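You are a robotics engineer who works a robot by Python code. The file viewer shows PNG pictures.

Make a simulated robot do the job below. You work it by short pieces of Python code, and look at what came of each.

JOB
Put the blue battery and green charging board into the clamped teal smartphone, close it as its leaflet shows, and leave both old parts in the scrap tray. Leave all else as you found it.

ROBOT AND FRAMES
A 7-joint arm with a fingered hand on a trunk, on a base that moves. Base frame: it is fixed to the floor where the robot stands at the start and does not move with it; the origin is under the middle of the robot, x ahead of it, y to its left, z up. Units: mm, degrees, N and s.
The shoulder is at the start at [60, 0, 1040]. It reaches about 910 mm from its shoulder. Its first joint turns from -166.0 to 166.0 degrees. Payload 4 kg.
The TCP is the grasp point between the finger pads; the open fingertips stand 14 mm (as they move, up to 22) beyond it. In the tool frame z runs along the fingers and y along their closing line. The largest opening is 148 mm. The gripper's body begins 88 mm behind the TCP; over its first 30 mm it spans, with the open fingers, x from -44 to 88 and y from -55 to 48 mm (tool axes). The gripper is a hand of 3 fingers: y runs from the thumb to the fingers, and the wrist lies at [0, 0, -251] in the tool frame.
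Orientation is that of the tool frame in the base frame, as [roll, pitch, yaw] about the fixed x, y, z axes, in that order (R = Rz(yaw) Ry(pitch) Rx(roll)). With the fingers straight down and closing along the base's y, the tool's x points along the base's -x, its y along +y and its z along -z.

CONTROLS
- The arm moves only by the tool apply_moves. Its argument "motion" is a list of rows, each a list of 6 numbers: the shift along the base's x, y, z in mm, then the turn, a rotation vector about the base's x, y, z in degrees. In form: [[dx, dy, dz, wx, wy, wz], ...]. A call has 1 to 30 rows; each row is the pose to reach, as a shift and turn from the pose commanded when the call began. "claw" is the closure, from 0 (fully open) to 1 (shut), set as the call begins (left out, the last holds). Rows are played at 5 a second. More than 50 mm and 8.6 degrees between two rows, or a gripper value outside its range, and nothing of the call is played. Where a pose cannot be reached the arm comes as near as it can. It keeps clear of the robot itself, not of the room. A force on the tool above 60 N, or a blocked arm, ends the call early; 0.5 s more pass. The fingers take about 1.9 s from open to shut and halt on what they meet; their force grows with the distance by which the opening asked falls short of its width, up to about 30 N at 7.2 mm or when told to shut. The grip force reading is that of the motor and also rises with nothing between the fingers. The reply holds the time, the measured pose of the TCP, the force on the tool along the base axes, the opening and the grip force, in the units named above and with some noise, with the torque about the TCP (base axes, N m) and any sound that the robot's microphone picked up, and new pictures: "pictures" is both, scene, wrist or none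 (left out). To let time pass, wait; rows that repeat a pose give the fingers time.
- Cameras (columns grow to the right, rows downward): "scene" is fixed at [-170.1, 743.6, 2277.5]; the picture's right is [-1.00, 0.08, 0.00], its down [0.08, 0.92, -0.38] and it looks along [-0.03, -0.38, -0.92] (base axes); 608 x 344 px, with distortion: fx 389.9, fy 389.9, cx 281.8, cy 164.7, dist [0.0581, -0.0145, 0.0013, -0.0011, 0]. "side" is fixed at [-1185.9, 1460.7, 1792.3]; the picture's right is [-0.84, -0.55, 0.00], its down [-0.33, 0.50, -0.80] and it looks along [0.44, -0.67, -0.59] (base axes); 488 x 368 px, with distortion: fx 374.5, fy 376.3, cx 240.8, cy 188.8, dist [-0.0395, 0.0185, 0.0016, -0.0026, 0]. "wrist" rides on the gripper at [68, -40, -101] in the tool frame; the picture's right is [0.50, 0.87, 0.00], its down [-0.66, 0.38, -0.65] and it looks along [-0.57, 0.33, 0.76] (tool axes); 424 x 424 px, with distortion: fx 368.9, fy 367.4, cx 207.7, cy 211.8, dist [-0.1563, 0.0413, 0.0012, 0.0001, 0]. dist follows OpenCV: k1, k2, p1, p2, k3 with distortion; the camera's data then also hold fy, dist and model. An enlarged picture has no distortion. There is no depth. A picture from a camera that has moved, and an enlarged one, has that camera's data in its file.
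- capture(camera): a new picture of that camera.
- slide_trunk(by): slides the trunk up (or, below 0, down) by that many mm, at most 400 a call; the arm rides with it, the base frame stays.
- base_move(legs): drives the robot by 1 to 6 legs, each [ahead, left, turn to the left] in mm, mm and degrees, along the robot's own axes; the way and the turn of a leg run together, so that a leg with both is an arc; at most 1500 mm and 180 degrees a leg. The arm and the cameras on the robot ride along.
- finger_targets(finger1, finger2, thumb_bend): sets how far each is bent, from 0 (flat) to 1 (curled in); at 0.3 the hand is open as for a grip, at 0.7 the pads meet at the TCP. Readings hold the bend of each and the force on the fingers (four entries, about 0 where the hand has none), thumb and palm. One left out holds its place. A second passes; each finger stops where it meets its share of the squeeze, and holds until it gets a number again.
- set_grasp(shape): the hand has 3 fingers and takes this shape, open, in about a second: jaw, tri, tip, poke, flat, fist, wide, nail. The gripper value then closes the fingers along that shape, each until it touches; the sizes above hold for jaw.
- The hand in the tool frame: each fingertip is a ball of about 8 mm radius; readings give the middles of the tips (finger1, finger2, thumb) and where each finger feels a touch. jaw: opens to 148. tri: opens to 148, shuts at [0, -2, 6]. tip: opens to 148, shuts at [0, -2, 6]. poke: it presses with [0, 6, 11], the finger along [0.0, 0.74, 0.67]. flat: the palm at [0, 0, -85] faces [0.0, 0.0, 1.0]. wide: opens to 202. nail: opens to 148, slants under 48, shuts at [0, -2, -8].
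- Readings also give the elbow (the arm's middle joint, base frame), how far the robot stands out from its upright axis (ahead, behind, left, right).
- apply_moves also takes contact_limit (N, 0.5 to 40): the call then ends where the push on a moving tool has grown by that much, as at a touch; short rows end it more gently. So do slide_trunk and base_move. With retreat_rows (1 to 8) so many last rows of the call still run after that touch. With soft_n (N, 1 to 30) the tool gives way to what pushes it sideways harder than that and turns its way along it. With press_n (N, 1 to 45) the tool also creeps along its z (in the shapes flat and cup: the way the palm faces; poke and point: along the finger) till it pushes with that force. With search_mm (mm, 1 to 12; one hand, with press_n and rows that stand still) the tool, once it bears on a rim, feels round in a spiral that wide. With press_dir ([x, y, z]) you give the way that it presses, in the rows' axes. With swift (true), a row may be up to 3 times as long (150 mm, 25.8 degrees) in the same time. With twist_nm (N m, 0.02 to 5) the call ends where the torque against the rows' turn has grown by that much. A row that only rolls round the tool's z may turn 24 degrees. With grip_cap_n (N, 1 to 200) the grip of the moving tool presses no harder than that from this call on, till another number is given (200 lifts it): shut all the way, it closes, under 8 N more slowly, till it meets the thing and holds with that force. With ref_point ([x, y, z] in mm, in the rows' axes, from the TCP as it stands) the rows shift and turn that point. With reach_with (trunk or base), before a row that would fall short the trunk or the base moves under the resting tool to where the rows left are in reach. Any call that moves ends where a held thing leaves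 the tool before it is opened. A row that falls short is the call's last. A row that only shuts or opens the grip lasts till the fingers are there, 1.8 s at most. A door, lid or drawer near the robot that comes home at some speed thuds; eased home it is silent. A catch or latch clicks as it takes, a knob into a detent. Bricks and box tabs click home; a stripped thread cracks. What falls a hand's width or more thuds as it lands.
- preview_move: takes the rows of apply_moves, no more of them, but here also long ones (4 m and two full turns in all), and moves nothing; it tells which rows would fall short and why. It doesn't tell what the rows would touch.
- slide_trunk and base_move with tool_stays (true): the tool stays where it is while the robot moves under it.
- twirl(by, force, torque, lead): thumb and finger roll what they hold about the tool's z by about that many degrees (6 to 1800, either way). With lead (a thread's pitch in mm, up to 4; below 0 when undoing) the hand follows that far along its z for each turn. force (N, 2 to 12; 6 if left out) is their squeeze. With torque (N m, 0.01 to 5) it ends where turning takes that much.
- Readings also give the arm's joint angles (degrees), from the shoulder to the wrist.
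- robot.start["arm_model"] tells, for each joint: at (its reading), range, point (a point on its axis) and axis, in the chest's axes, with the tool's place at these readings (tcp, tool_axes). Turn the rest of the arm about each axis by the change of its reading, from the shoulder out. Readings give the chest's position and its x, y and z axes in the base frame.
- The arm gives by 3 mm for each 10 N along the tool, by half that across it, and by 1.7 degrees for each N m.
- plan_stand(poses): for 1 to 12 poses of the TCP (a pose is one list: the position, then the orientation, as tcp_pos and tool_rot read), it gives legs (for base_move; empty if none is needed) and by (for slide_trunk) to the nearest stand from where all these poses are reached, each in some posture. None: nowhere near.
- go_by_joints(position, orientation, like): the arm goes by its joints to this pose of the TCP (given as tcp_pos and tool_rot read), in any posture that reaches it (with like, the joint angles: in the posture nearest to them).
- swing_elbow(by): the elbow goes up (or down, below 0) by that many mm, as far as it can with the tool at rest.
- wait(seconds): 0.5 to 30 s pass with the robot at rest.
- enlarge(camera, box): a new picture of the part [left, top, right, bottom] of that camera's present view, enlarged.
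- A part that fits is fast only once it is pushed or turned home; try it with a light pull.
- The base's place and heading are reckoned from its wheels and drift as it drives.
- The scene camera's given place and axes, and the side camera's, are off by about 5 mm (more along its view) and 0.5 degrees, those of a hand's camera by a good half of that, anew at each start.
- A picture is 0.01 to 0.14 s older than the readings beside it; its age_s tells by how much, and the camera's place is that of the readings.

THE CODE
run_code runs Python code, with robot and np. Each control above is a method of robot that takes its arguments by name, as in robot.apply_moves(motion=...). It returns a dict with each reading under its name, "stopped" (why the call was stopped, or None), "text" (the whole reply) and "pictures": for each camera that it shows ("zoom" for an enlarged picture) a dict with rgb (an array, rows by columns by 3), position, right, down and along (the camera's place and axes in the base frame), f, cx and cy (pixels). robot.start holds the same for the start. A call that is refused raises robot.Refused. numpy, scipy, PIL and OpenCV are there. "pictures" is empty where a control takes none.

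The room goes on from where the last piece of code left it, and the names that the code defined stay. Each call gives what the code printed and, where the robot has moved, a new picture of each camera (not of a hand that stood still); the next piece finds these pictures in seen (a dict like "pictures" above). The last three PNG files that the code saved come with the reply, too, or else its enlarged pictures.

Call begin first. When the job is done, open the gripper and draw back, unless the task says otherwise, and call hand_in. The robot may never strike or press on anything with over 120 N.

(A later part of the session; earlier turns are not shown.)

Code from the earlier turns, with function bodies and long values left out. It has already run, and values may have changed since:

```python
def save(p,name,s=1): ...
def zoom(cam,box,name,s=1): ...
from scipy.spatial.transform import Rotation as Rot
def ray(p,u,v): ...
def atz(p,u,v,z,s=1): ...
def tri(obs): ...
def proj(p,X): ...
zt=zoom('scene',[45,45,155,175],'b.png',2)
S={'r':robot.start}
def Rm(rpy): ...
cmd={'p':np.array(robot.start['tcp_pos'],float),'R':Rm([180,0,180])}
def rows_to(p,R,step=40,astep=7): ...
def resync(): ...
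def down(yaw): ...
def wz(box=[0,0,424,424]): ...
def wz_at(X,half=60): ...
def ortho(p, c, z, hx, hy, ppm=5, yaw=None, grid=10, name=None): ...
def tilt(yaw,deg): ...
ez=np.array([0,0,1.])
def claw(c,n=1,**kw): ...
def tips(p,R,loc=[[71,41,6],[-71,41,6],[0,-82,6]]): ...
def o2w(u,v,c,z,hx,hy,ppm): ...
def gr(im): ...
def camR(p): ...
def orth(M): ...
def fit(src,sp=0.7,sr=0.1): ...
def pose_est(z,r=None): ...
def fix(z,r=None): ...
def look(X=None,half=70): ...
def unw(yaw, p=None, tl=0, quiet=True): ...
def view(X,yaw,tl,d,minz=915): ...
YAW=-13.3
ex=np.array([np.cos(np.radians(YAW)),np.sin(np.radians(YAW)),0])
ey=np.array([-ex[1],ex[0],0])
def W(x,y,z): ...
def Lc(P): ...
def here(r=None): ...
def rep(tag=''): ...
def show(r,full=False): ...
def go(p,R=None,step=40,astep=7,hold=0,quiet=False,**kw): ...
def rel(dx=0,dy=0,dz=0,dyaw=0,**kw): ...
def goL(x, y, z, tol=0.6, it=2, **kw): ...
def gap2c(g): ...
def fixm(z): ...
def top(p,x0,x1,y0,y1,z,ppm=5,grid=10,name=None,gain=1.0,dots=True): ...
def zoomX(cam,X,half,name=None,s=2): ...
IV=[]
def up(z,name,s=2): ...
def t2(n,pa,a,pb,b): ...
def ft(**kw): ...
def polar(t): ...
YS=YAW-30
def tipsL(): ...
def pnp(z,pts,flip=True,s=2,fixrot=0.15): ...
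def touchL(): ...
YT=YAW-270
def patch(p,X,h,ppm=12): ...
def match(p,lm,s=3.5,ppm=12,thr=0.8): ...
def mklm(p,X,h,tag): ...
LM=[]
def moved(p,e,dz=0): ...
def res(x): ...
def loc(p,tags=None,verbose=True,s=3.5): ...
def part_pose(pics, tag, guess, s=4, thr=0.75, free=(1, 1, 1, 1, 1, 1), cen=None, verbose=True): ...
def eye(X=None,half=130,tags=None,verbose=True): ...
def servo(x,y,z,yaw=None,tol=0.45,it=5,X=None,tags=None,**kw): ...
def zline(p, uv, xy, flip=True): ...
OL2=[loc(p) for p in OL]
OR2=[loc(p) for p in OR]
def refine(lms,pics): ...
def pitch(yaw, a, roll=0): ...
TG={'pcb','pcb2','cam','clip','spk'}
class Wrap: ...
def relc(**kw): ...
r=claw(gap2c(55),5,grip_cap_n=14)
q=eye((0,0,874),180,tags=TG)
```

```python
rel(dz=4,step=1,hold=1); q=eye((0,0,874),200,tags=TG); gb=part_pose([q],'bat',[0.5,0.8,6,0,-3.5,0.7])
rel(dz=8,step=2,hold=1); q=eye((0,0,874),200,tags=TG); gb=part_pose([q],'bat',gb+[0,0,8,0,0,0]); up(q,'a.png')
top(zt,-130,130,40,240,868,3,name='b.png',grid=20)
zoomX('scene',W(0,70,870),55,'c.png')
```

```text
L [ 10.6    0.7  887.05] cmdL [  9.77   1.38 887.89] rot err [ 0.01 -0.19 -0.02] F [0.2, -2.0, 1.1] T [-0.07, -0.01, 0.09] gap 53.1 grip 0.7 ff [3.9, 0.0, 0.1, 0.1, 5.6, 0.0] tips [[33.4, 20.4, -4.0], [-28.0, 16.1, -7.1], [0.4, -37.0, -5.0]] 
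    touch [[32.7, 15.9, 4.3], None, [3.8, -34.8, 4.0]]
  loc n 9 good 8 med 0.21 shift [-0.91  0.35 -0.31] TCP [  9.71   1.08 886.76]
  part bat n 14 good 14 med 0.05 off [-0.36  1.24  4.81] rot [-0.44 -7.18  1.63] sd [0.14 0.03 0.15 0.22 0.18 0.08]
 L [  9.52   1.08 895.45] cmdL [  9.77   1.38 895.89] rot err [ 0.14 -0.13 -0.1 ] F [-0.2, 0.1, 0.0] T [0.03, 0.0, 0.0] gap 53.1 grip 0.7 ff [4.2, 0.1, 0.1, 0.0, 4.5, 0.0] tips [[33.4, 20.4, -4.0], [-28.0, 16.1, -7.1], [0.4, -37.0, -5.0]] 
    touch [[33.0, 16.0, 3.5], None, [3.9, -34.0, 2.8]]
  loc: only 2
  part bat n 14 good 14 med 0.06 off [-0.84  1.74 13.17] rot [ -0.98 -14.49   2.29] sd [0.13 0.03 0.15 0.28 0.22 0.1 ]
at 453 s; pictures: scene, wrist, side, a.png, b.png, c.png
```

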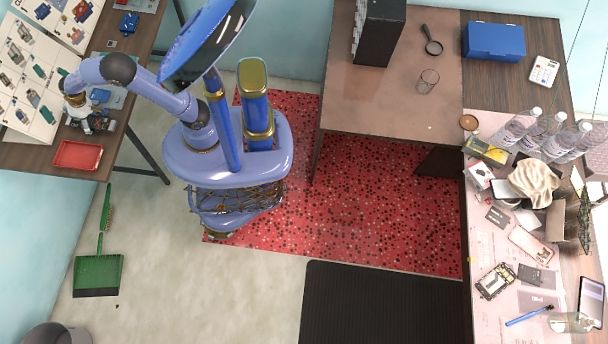

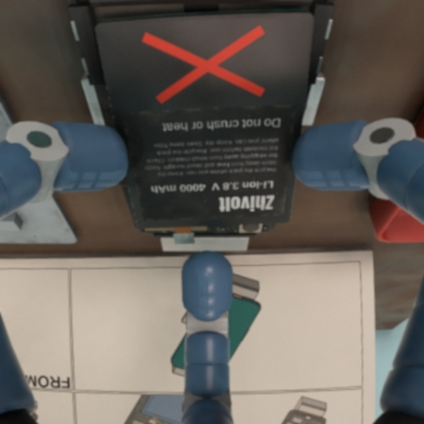

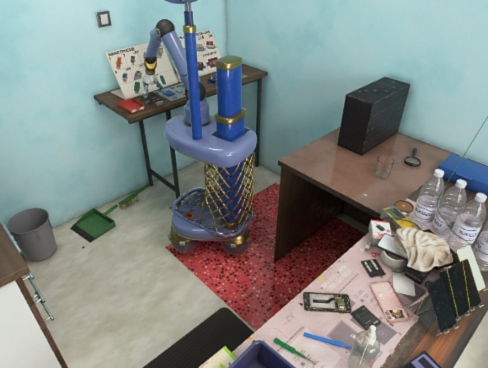

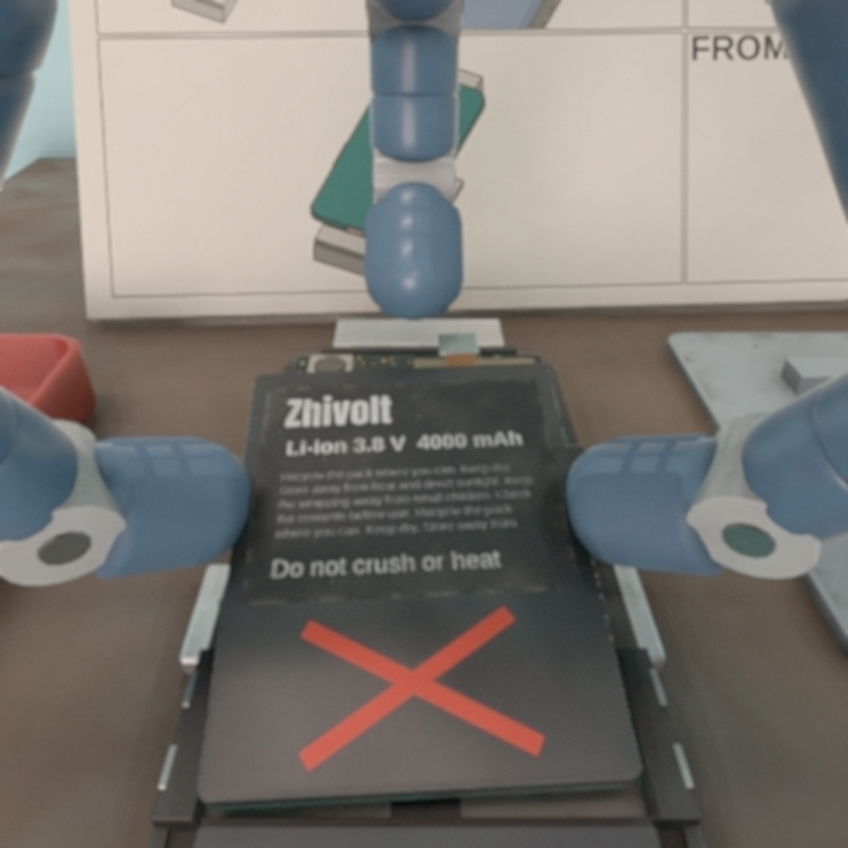

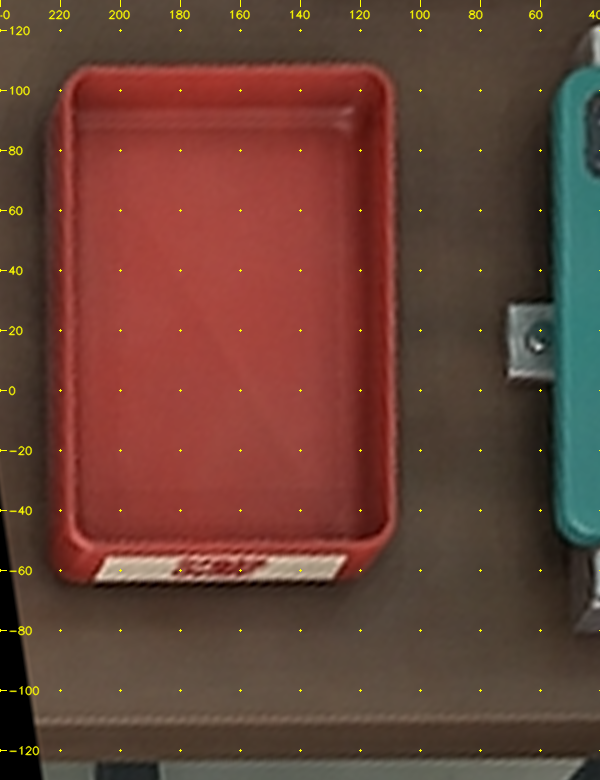

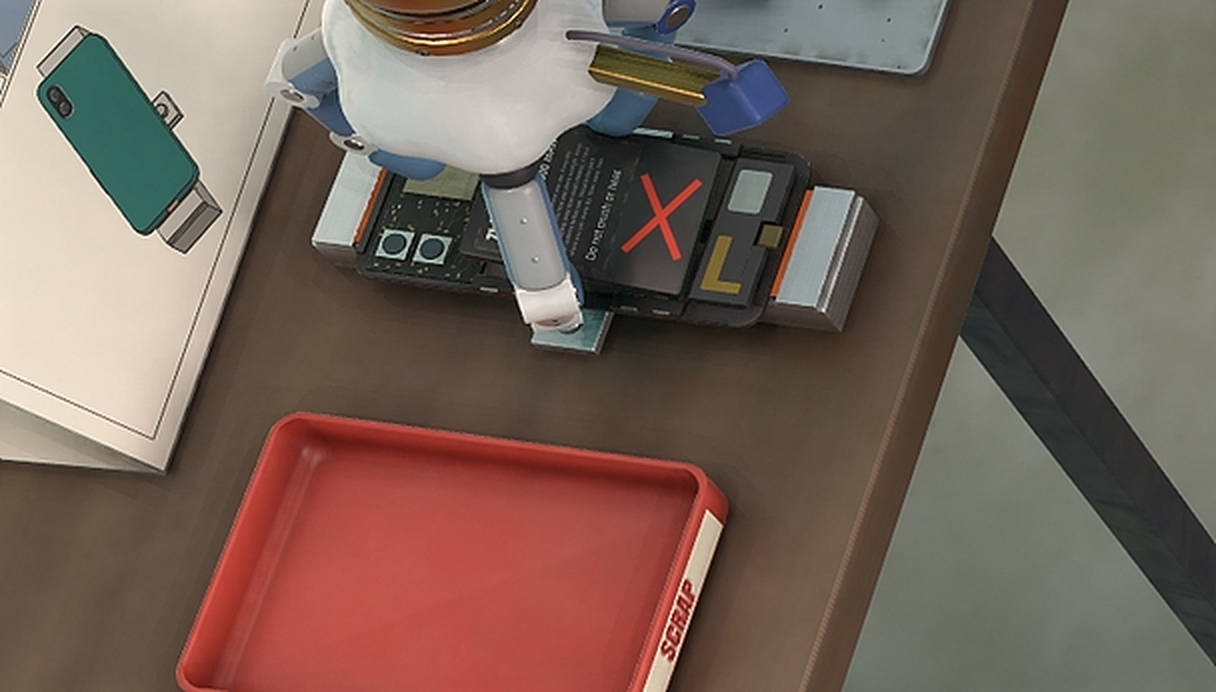

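```python
ACT={'pcb','pcb2','cam','spk','clip'}
rel(dz=28,step=5,quiet=True)
Rz=lambda a: Rot.from_euler('z',a,degrees=True)
r=go(W(8,131,925),Rz(-90)*cmd['R'],step=12,astep=5,hold=2)
S['yaw']=YS-90
z=look(); up(z,'a.png'); zoomX('scene',W(25,160,870),50,'c.png')
```

```text
L [  8.33 129.12 923.81] cmdL [  8. 131. 925.] rot err [ 0.15 -0.09 -0.03] F [0.32, 0.23, -0.67] T [0.02, -0.02, 0.01] gap 53.0 grip 0.4 ff [4.5, 0.0, 0.0, 0.0, 4.6, 0.0] tips [[33.3, 22.4, -5.1], [-28.0, 16.1, -7.1], [0.4, -37.0, -5.0]] 
    touch [[32.7, 15.6, 4.6], None, [5.0, -33.6, 3.2]]
at 459 s; pictures: scene, wrist, side, a.png, c.png
```

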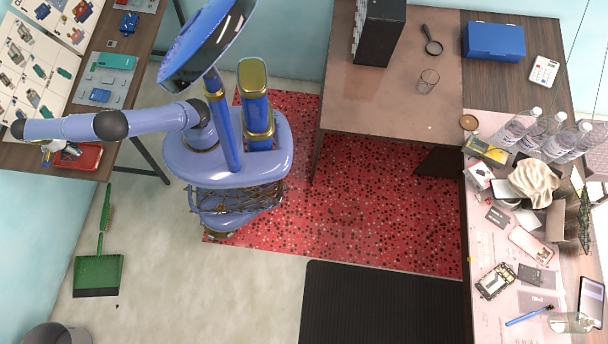

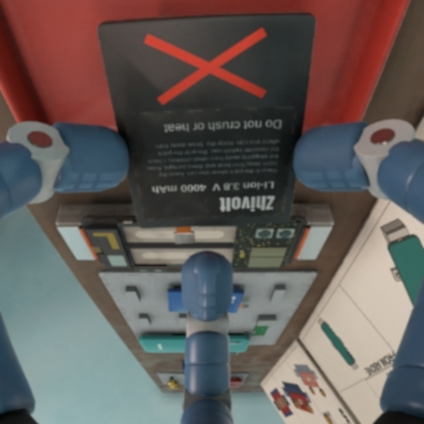

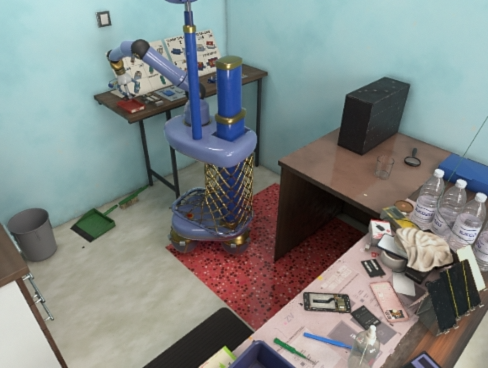

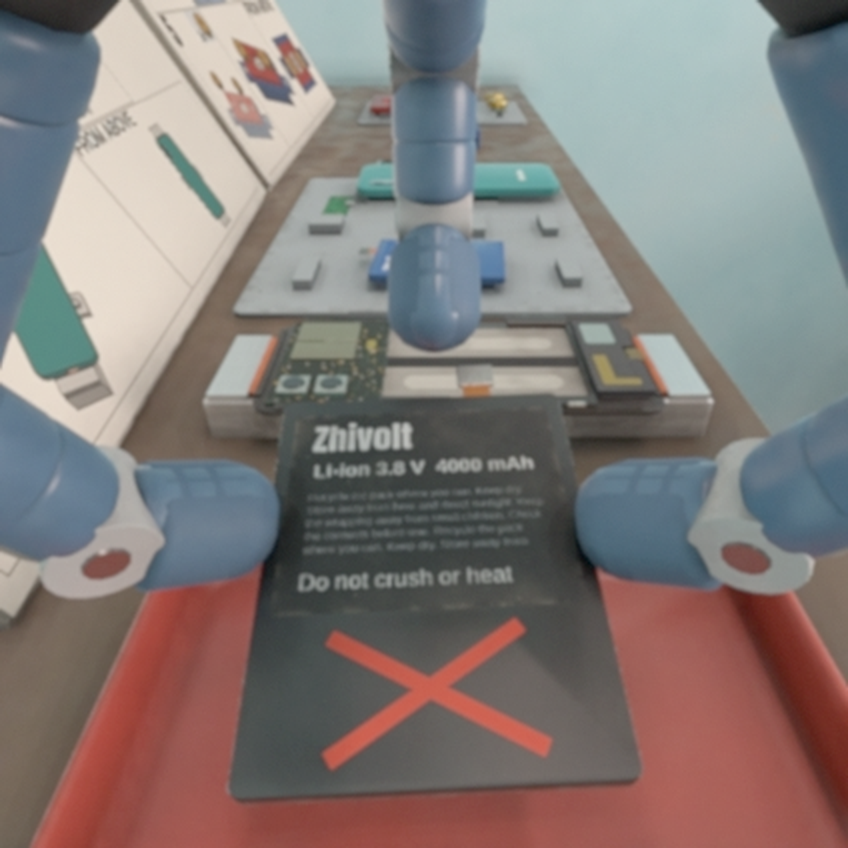

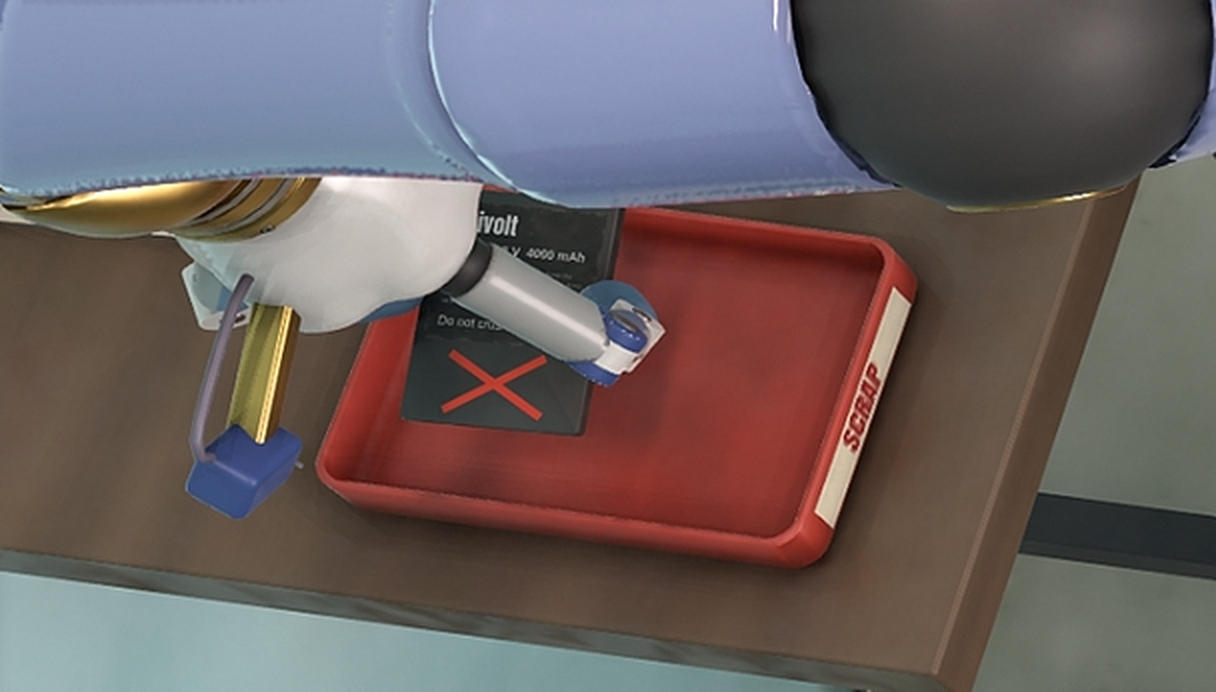

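```python
rel(dy=4,dz=-35,step=7,quiet=True,contact_limit=3)
r=rel(dz=-15,step=1,contact_limit=1.2); print(touchL())
q=look(); gb=part_pose([q],'bat',[18,150,-8,14,0,-88],s=5); zoomX('side',W(25,160,870),25,'c.png')
```

```text
L [  6.59 135.96 873.96] cmdL [  8. 135. 875.] rot err [ 0.2  -0.11  0.07] F [-0.1, 0.3, -0.8] T [0.02, -0.02, -0.02] gap 53.0 grip 0.3 ff [4.5, 0.1, 0.0, 0.1, 4.5, 0.0] tips [[33.3, 22.4, -5.1], [-28.0, 16.1, -7.1], [0.4, -37.0, -5.0]] 
    touch [[33.1, 15.4, 4.2], None, [4.6, -34.4, 3.2]]
[[36.5, 155.2, 864.6], None, [-20.9, 155.6, 865.4]]
  part: only 2
at 464 s; pictures: scene, wrist, side, c.png
```

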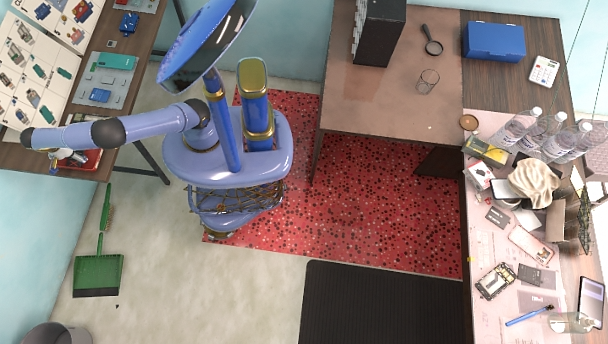

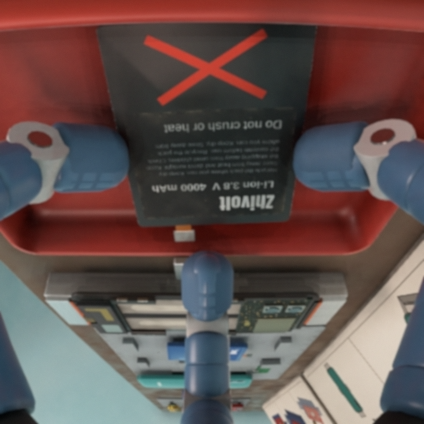

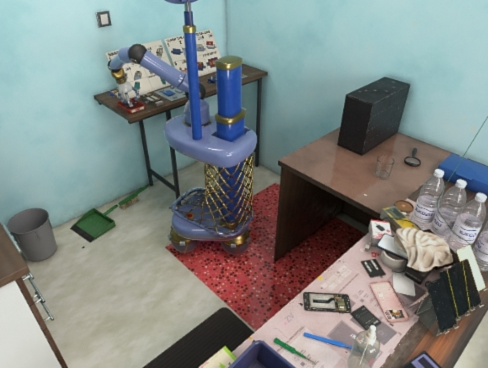

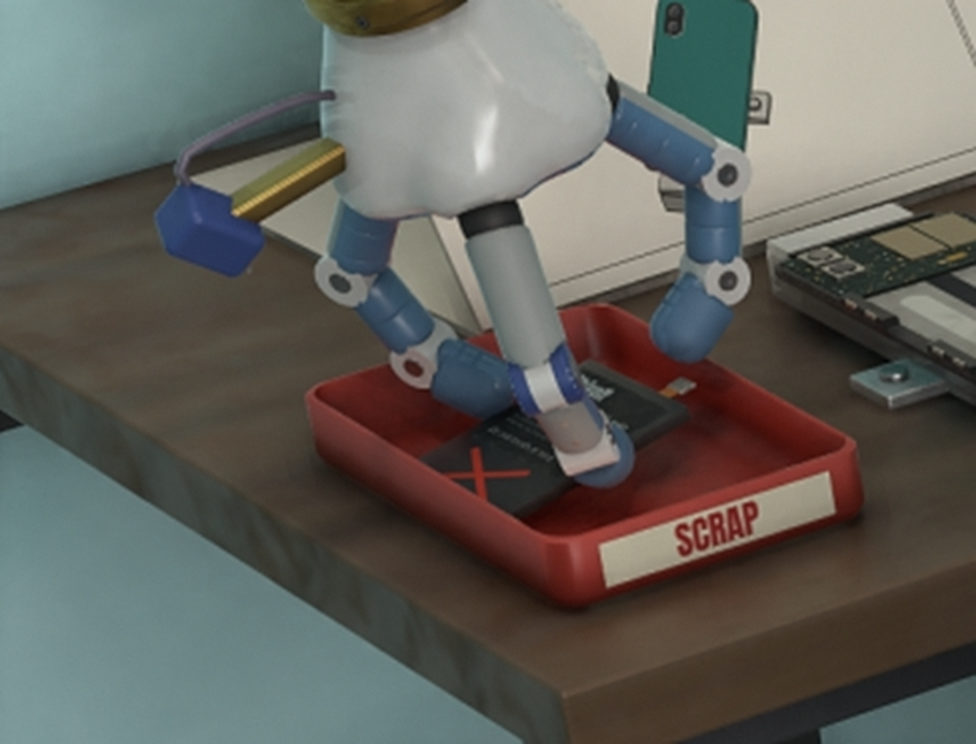

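```python
r=rel(dz=-4,step=0.7,contact_limit=1.2)
r=claw(gap2c(60),3); rep(); r=claw(gap2c(67),3); rep()
relc(dz=10,step=3,quiet=True); relc(dz=50,quiet=True)
zoomX('side',W(25,160,870),25,'c.png')
claw(0,1)
unw(YS,W(0,30,950))
view(W(-20,0,870),YS,25,200,minz=900); E1=loc(look(W(-10,0,870),110))
top(E1,-60,45,-42,42,870,9,name='a.png',gain=1.5,grid=5,dots=False)
view(W(-40,0,870),YS-80,-5,170,minz=895); E2=loc(look(W(-30,0,870),150)); up(E2,'b.png')
```

```text
L [  6.22 135.9  870.86] cmdL [  8. 135. 871.] rot err [ 0.24 -0.14  0.1 ] F [-0.9, 0.7, -0.7] T [-0.02, 0.0, -0.02] gap 53.0 grip 0.2 ff [4.2, 0.0, 0.0, 0.0, 4.3, 0.1] tips [[33.5, 21.1, -5.2], [-28.0, 16.1, -7.1], [0.4, -37.0, -5.0]] 
    touch [[32.2, 16.6, 4.5], None, [5.1, -34.3, 3.0]]
 L [  6.43 136.06 870.76] cmdL [  8. 135. 871.] rot err [ 0.24 -0.14  0.09] F [0.07, -0.11, 0.09] T [0.01, 0.03, -0.01] gap 59.7 grip 0.1 ff [0.2, 0.0, 0.1, 0.1, 0.0, 0.1] tips [[32.2, 19.9, -1.6], [-32.5, 19.2, -0.7], [0.1, -37.9, -1.3]] 
 L [  8.18 135.86 872.6 ] cmdL [  8. 135. 871.] rot err [-0.22 -0.14  0.14] F [0.37, 1.01, 2.6] T [-0.13, 0.04, 0.02] gap 66.9 grip 0.0 ff [0.0, 3.3, 0.1, 0.0, 0.1, 0.0] tips [[35.8, 21.0, 3.2], [-35.8, 19.8, 2.7], [-0.4, -42.1, 3.2]] 
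    touch [None, [-37.5, 22.1, 9.5], None]
  loc n 26 good 26 med 0.18 shift [-0.72  0.06  0.59] TCP [-45.96   2.11 940.56]
  loc n 25 good 25 med 0.15 shift [0.1  1.34 0.32] TCP [-45.25  35.31 903.55]
at 479 s; pictures: scene, wrist, side, c.png, a.png, b.png
```

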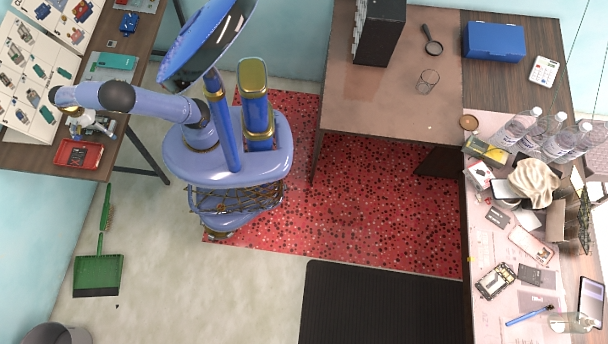

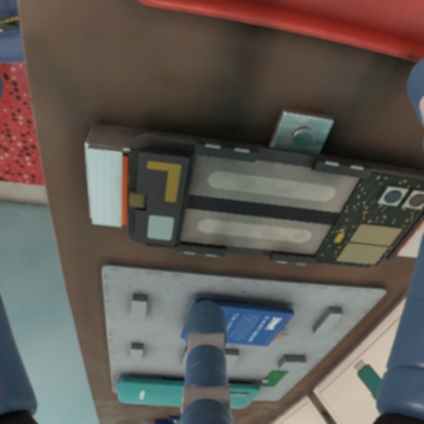

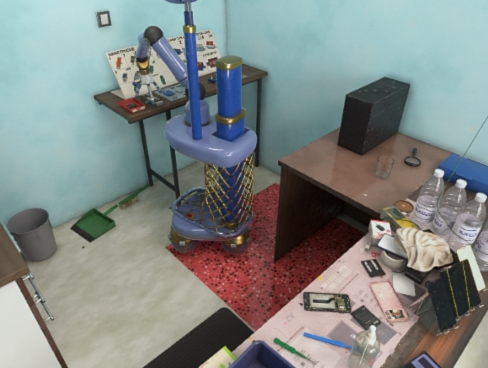

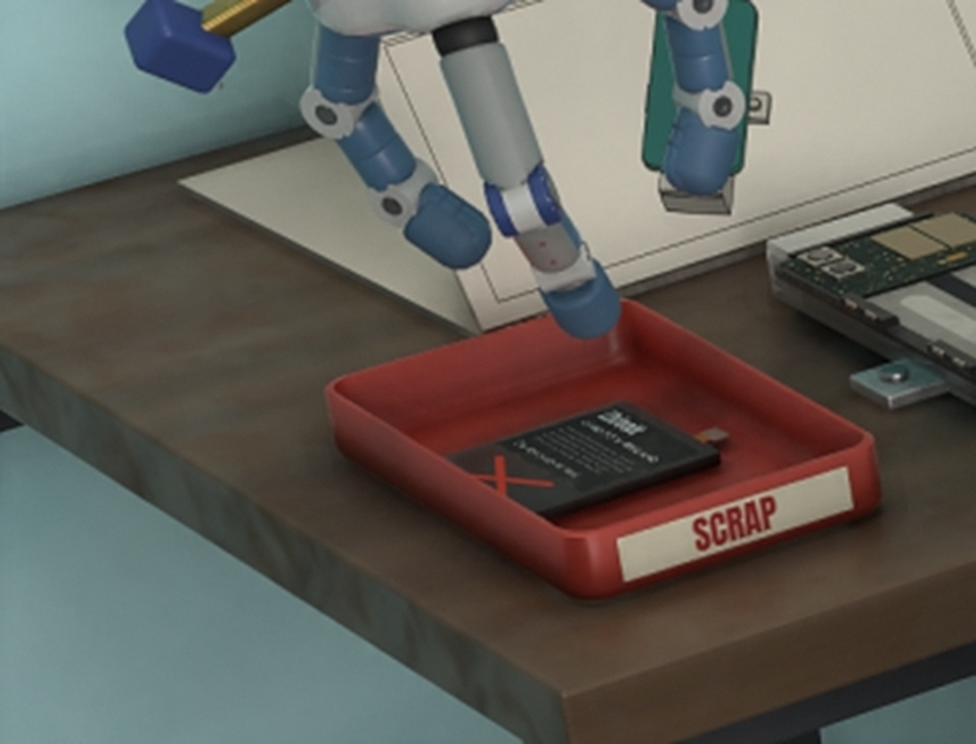

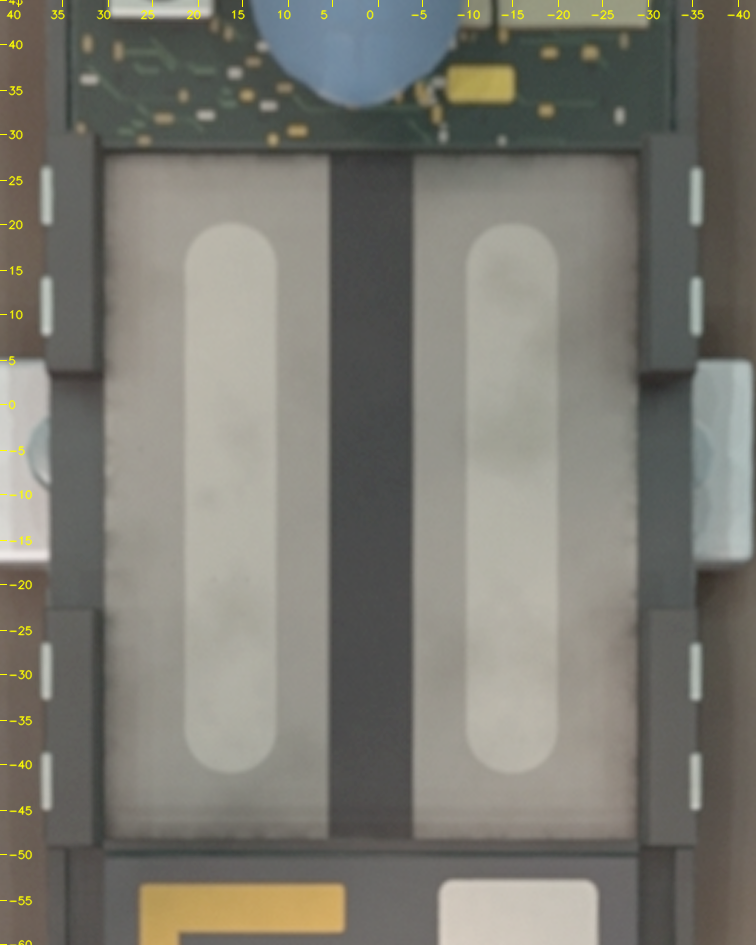

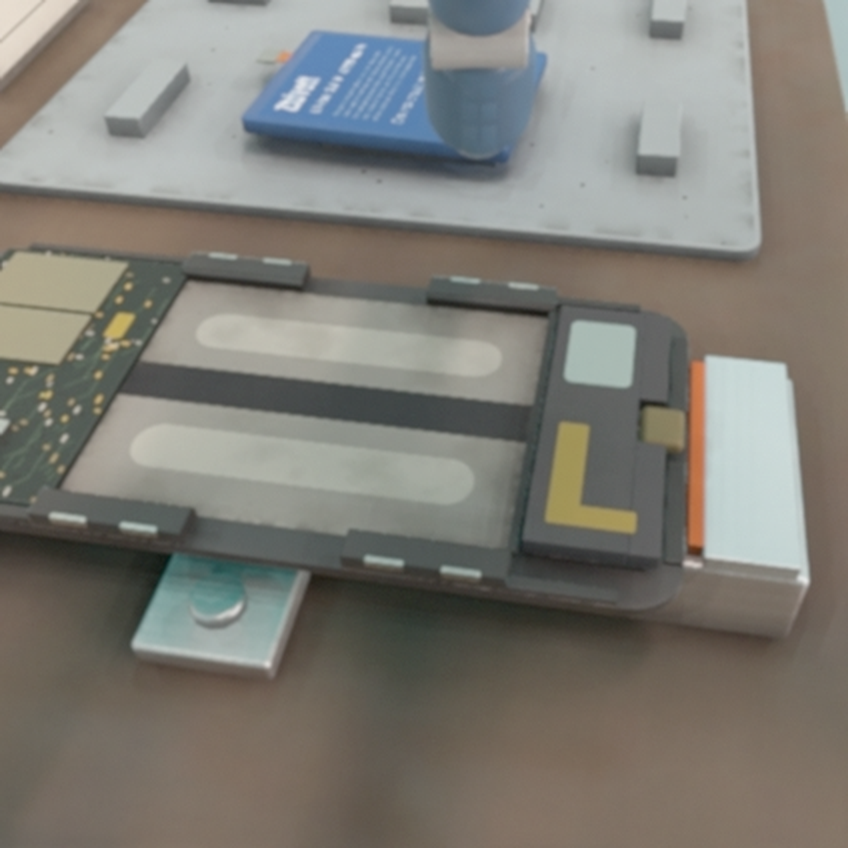

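```python
for x,y in [(17.5,19.5),(17.5,13),(-38,19.5),(-38,13),(17.5,-11.5),(17.5,-18.5),(-38,-11.5),(-38,-18.5)]: LM.append(mklm(E1,(x,y,869.6),3.5,'bay'))
refine([l for l in LM if l['tag']=='bay'],[E1,E2])
E3=loc(look(W(-62,0,872),85),ACT|{'bay'}); up(E3,'a.png')
rel(dz=25,quiet=True)
unw(-200,W(-40,0,935)); 
view(W(-60,0,872),-230,-8,180,minz=895); E4=loc(look(W(-55,0,872),110),ACT|{'bay'}); up(E4,'b.png')
rel(dz=25,quiet=True)
view(W(-60,0,872),-310,-8,180,minz=895); E5=loc(look(W(-55,0,872),110),ACT|{'bay'}); up(E5,'c.png')
```

```text
bay [ 17.5  19.5 869.6] -> [ 17.58  19.51 869.77] [0.14, 0.14]
bay [ 17.5  13.  869.6] -> [ 17.76  13.03 869.32] [0.11, 0.11]
bay [-38.   19.5 869.6] -> [-38.15  19.49 869.72] [0.13, 0.13]
bay [-38.   13.  869.6] -> [-38.    13.   869.55] [0.01, 0.01]
bay [ 17.5 -11.5 869.6] -> [ 17.6 -11.5 869.5] [0.05, 0.05]
bay [ 17.5 -18.5 869.6] -> [ 17.64 -18.52 869.39] [0.04, 0.04]
bay [-38.  -11.5 869.6] -> [-37.93 -11.52 869.39] [0.02, 0.02]
bay [-38.  -18.5 869.6] -> [-37.98 -18.51 869.48] [0.0, 0.0]
  loc n 16 good 16 med 0.1 shift [0.13 1.34 0.2 ] TCP [-45.31  35.28 903.44]
  loc n 17 good 17 med 0.26 shift [0.15 0.18 0.76] TCP [-16.97  -5.74 906.33]
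  loc n 16 good 14 med 0.2 shift [-0.47 -0.36 -0.02] TCP [-57.91 -43.48 906.2 ]
at 488 s; pictures: scene, wrist, side, a.png, b.png, c.png
```

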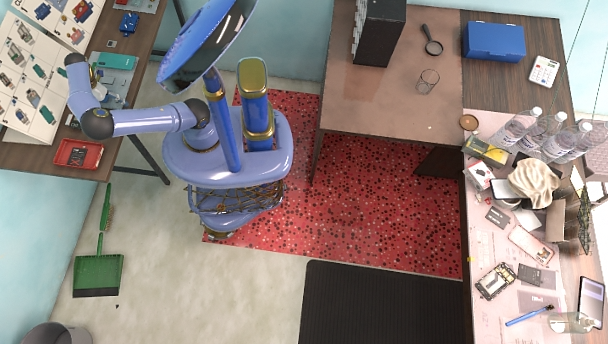

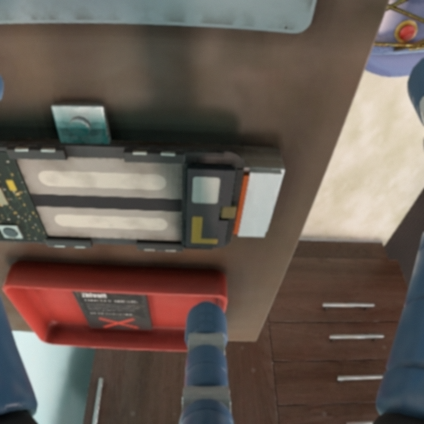

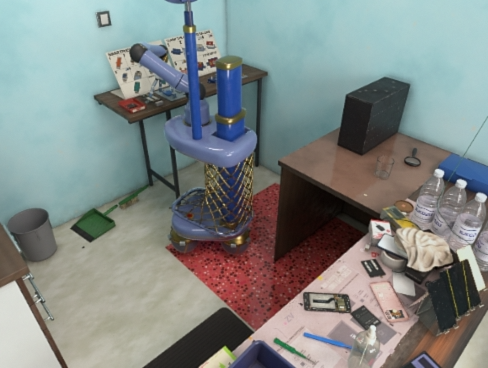

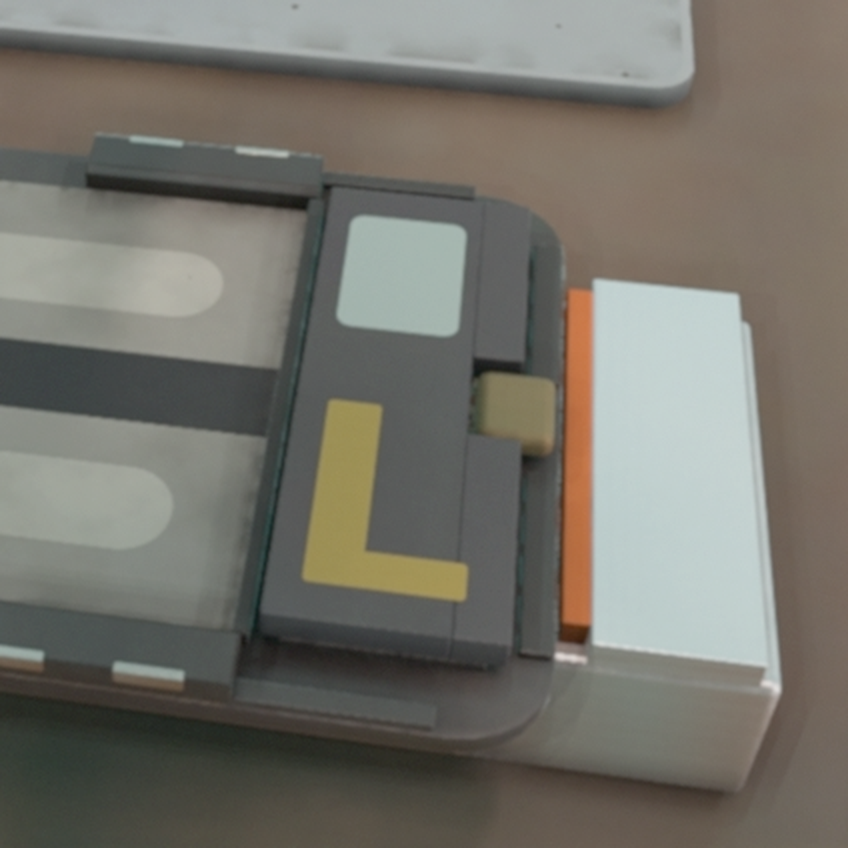

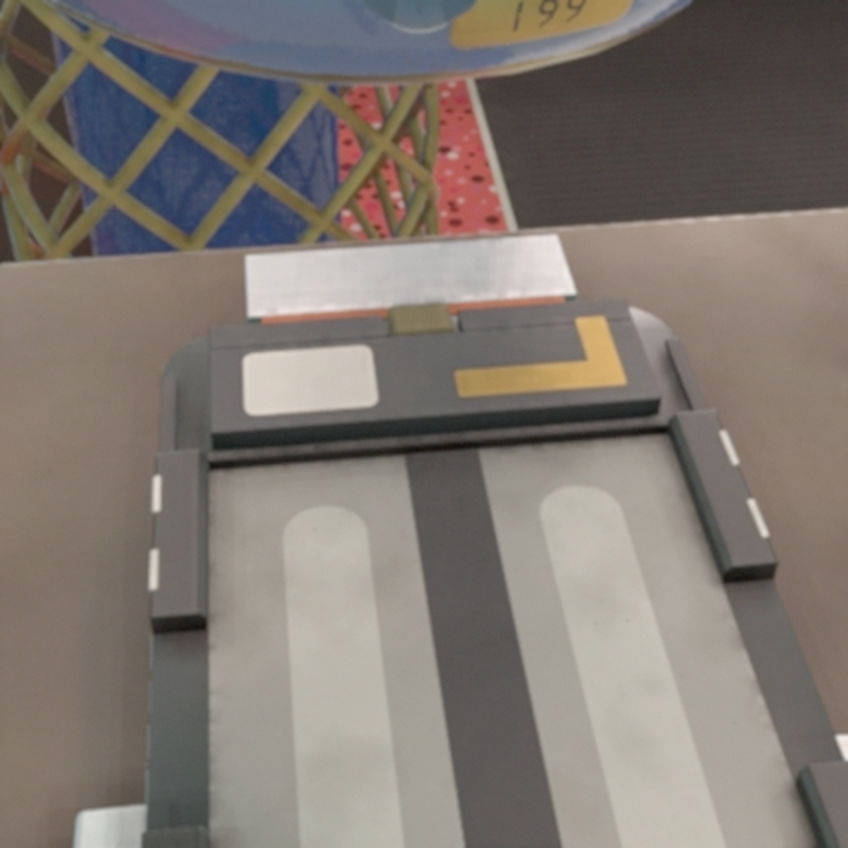

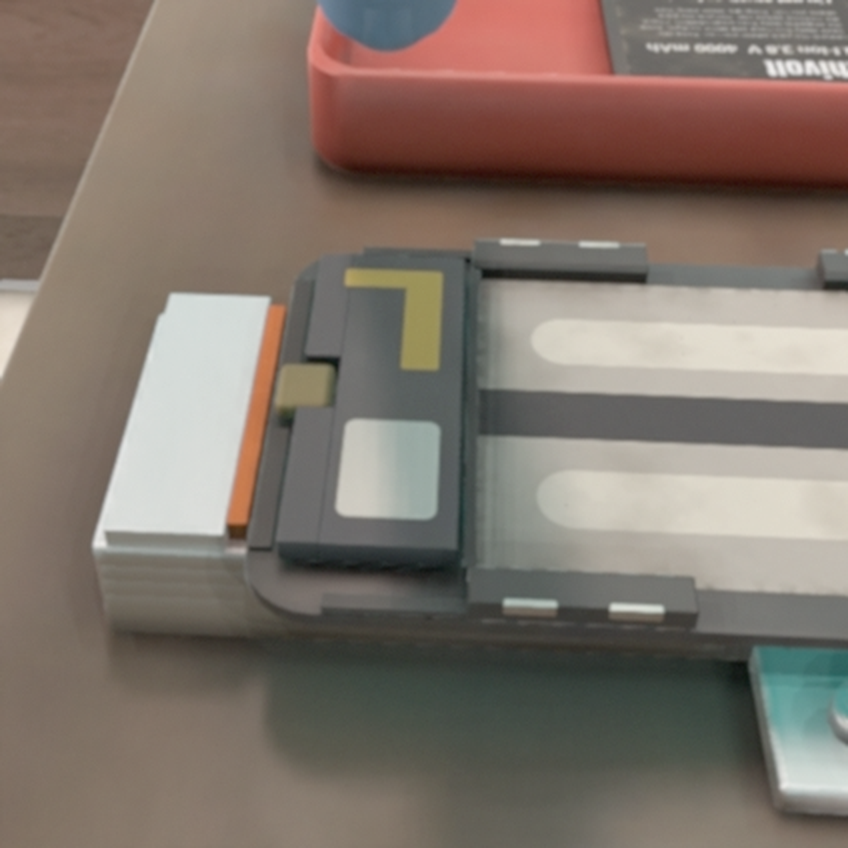

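```python
ACT={'pcb','pcb2','cam','clip','bay','spk'}
# clamp jaw landmarks (near end)
def addlm(tag,p,pts,h,others):
    n=[mklm(p,X,h,tag) for X in pts]; refine(n,[p]+others); LM.extend(n)
addlm('jaw',IV1:=loc(IV[1],{'bat','spk','clip'}),[(-79.3,24.2,869),(-79.3,-23.2,869),(-78,22.3,868.7),(-78,-21,868.7)],2.0,[E3,E5,OR2[2],OL2[2]])
rel(dz=25,quiet=True)
unw(YT,W(-67.7,0.4,915))
claw(gap2c(60),4); r=claw(gap2c(39),3); r=robot.wait(seconds=0.5); print(r['finger_gap'],polar(r['fingertips']))
q=servo(-67.7,0.4,880,YT,X=(-55,0,872)); print(tipsL())
up(q,'a.png')
```

```text
loc n 21 good 21 med 0.06 shift [ 0.36 -0.05 -0.45] TCP [-73.04  -1.5  956.93]
jaw [-79.3  24.2 869. ] -> [-78.43  23.43 869.95] [1.18, 1.68, 0.77, 1.11, 1.2]
jaw [-79.3 -23.2 869. ] -> [-80.94 -23.29 869.14] [1.62, 0.32, 0.38, 0.56, 0.39]
jaw [-78.   22.3 868.7] -> [-77.51  21.5  868.15] [0.96, 2.04, 0.87, 1.07]
jaw [-78.  -21.  868.7] -> [-77.66 -19.95 868.7 ] [1.09, 2.27, 0.74, 0.77, 0.57]
39.4 [(27.9, -8.0), (28.6, -7.7), (29.0, -7.9)]
  servo 5 TCP [-67.22   0.   879.66] rot [ 0.13 -0.41  0.04]
[[-82.04 -24.88 887.13]
 [-82.06  23.72 886.87]
 [-38.65  -0.26 887.13]]
at 499 s; pictures: scene, wrist, side, a.png
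```

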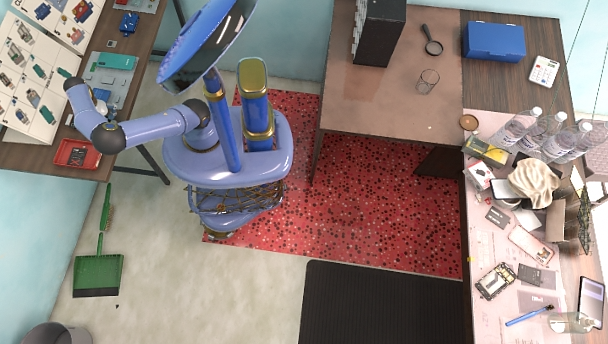

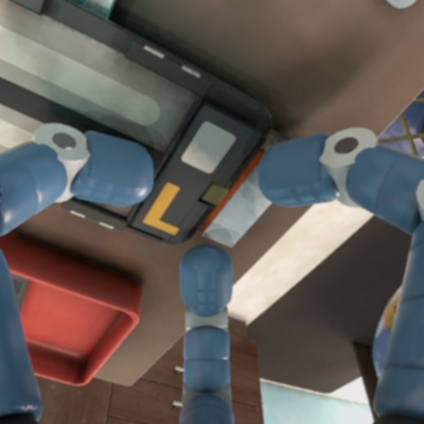

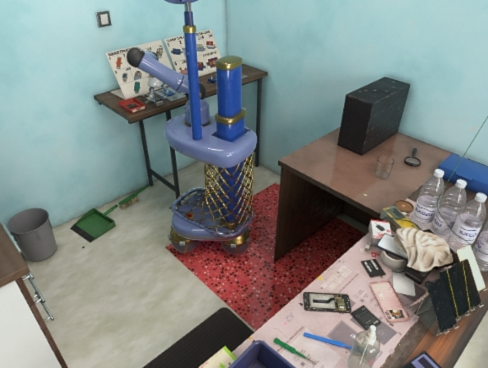

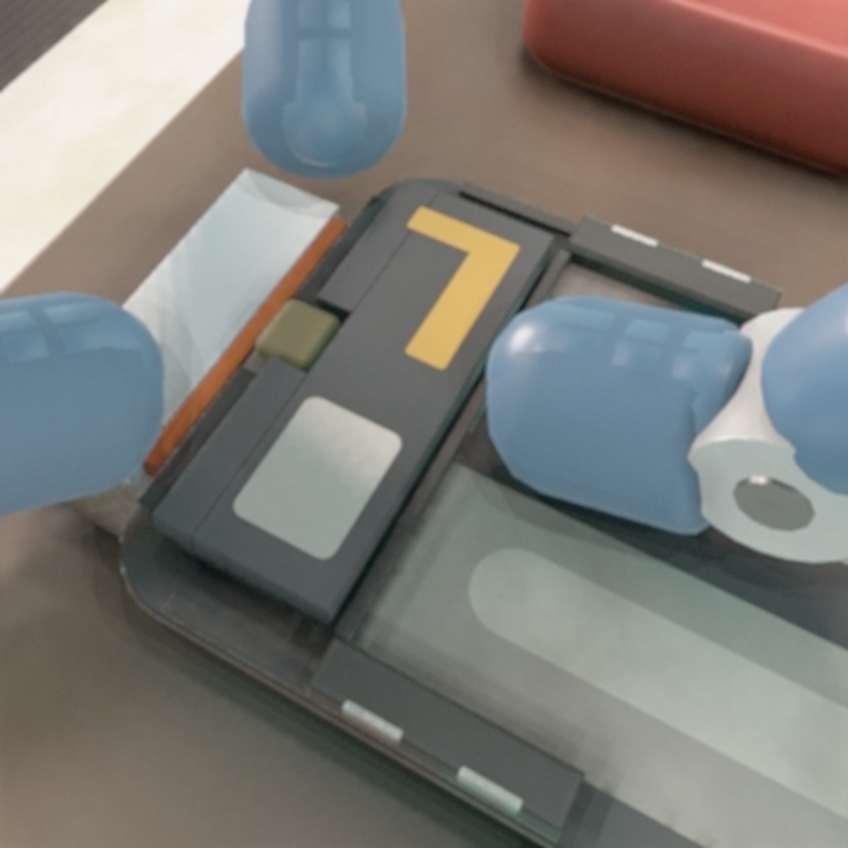

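```python
LM[:]=[l for l in LM if l['tag']!='jaw']
rel(dz=-5,step=2,hold=1,quiet=True,contact_limit=2)
q=servo(-67.7,0.4,872.3,YT,X=(-55,0,872),contact_limit=2); rep()
r=claw(1,7,grip_cap_n=5); rep(); print(touchL())
show(robot.wait(seconds=0.5)); print(touchL())
q=eye((-55,0,872),tags={'clip','bay'},half=160); up(q,'a.png'); gs=part_pose([q],'spk',[0]*6)
```

```text
servo 5 TCP [-68.25   0.71 872.38] rot [-0.02 -0.08  0.08]
 L [-67.79   0.28 871.84] cmdL [-68.48   0.39 871.51] rot err [ 0.19  0.12 -0.16] F [-0.17, 0.36, -0.08] T [0.02, -0.01, -0.02] gap 39.4 grip 0.0 ff [0.0, 0.1, 0.0, 0.1, 0.1, 0.0] tips [[23.9, 14.4, -8.0], [-24.7, 14.4, -7.7], [-0.7, -29.0, -7.9]] 
 L [-69.59  -1.49 872.84] cmdL [-68.48   0.39 871.51] rot err [ 0.14  0.23 -0.28] F [-3.35, -1.14, 1.35] T [-0.04, 0.04, -0.03] gap 29.6 grip 0.0 ff [9.1, 0.1, 0.0, 0.0, 0.0, 0.0] tips [[13.8, 11.2, -6.2], [-23.3, 13.2, -8.0], [0.1, -27.2, -8.0]] 
    touch [[11.9, 4.8, 2.6], None, None]
[[-74.4, -13.4, 870.3], None, None]
 L [-69.58  -1.38 872.89] cmdL [-68.48   0.39 871.51] rot err [ 0.14  0.24 -0.28] F [-7.17, -3.4, 3.73] T [-0.05, 0.03, 0.0] gap 28.4 grip 4.8 ff [8.3, 0.0, 0.1, 0.0, 0.1, 0.0] tips [[13.5, 10.8, -4.9], [-22.3, 13.5, -7.3], [-0.2, -25.3, -8.4]] 
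    touch [[11.7, 5.0, 1.5], None, None]
[[-74.5, -13.0, 871.4], None, None]
  loc n 6 good 5 med 0.14 shift [-0.78  0.72  0.39] TCP [-70.13  -0.58 873.23]
  part spk n 8 good 8 med 0.14 off [-0.05  0.05  0.18] rot [-0.09 -0.02  0.  ] sd [0.15 0.34 0.5  0.41 0.66 0.14]
at 507 s; pictures: scene, wrist, side, a.png
```

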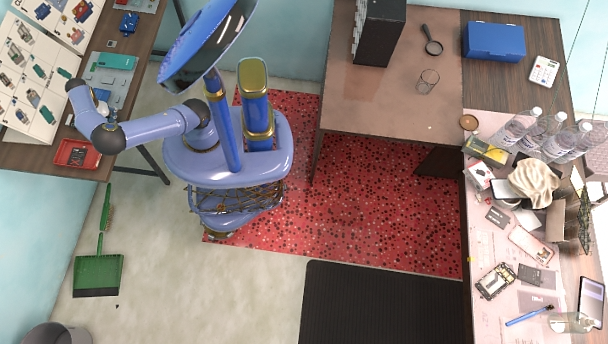

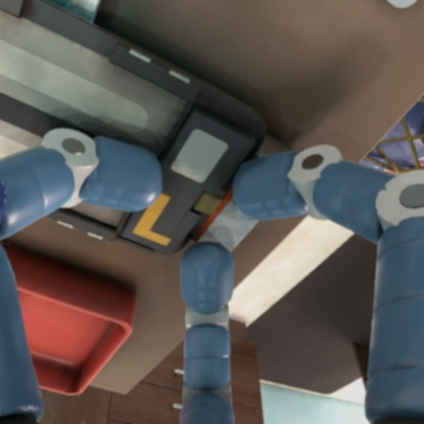

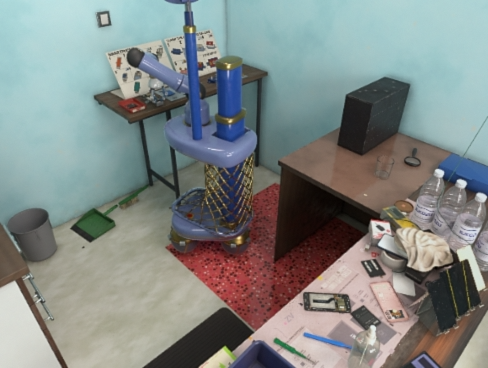

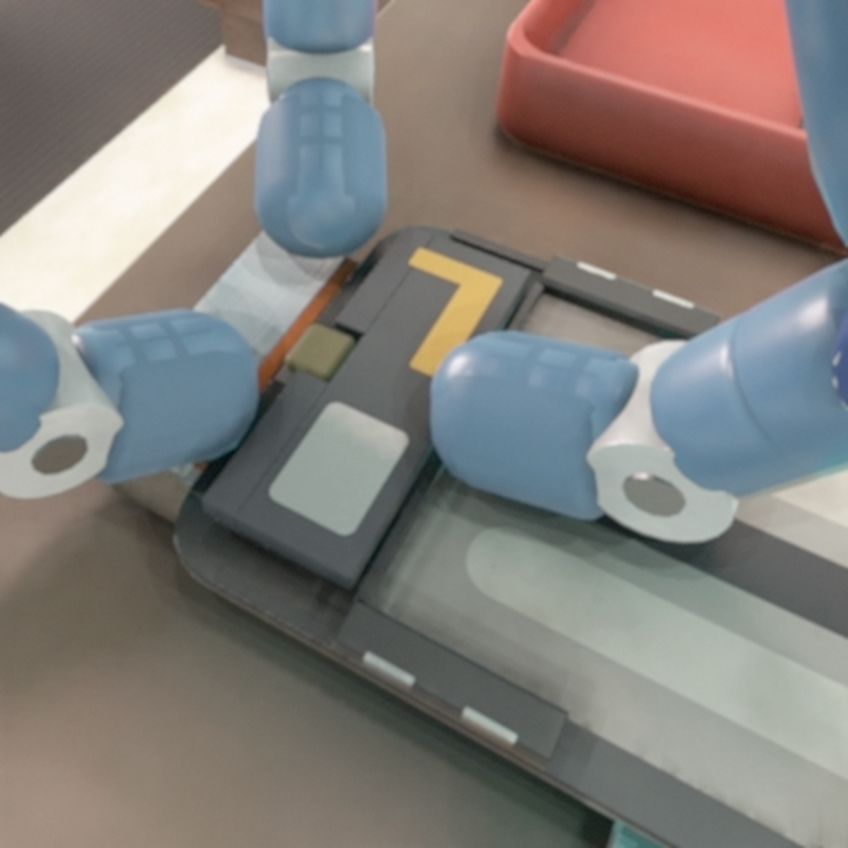

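```python
r=claw(gap2c(42),4); rep()
relc(dz=8,step=3,quiet=True); relc(dz=35,quiet=True)
unw(YAW,W(-61.3,-22,915)); print(S['r']['elbow'])
claw(gap2c(55),3); r=claw(gap2c(35),3); r=robot.wait(seconds=0.5); print(r['finger_gap'],polar(r['fingertips']))
go(cmd['p']-30*ez,pitch(YAW,0,-1.5),quiet=True,hold=1)
q=servo(-61.3,-22,879,None,X=(-45,-5,872),it=3); print(tipsL())
rel(dz=-4,step=2,hold=1,quiet=True,contact_limit=2)
q=servo(-61.3,-22,872.7,None,X=(-45,-5,872),contact_limit=2,it=3); rep(); print(tipsL())
up(q,'a.png')
```

```text
L [-70.09  -1.46 871.77] cmdL [-68.48   0.39 871.51] rot err [ 0.21  0.06 -0.15] F [-0.32, -0.27, -0.03] T [0.0, 0.0, 0.0] gap 40.6 grip 0.2 ff [0.0, 0.0, 0.0, 0.0, 0.0, 0.1] tips [[24.5, 14.3, -7.7], [-25.3, 14.6, -8.2], [-0.1, -28.9, -8.7]] 
[195.8, 7.1, 1346.5]
34.0 [(24.9, -8.1), (25.7, -7.8), (26.0, -8.0)]
  servo 3 TCP [-60.4  -22.08 878.93] rot [ 0.05  0.19 -0.1 ]
[[-82.1  -10.29 886.91]
 [-38.5   -8.57 886.31]
 [-59.96 -48.12 887.61]]
  servo 2 TCP [-61.11 -21.87 873.12] rot [ 0.06  0.17 -0.11]
 L [-61.62 -21.38 872.94] cmdL [-60.33 -22.35 872.37] rot err [ 0.1   0.16 -0.11] F [0.06, 0.17, 0.06] T [0.01, -0.02, -0.03] gap 34.0 grip 0.1 ff [0.0, 0.0, 0.0, 0.1, 0.0, 0.1] tips [[21.8, 11.8, -8.2], [-21.8, 13.6, -7.8], [-0.4, -26.0, -8.0]] 
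[[-83.37  -9.34 880.9 ]
 [-39.77  -7.63 880.32]
 [-61.24 -47.17 881.59]]
at 530 s; pictures: scene, wrist, side, a.png
```

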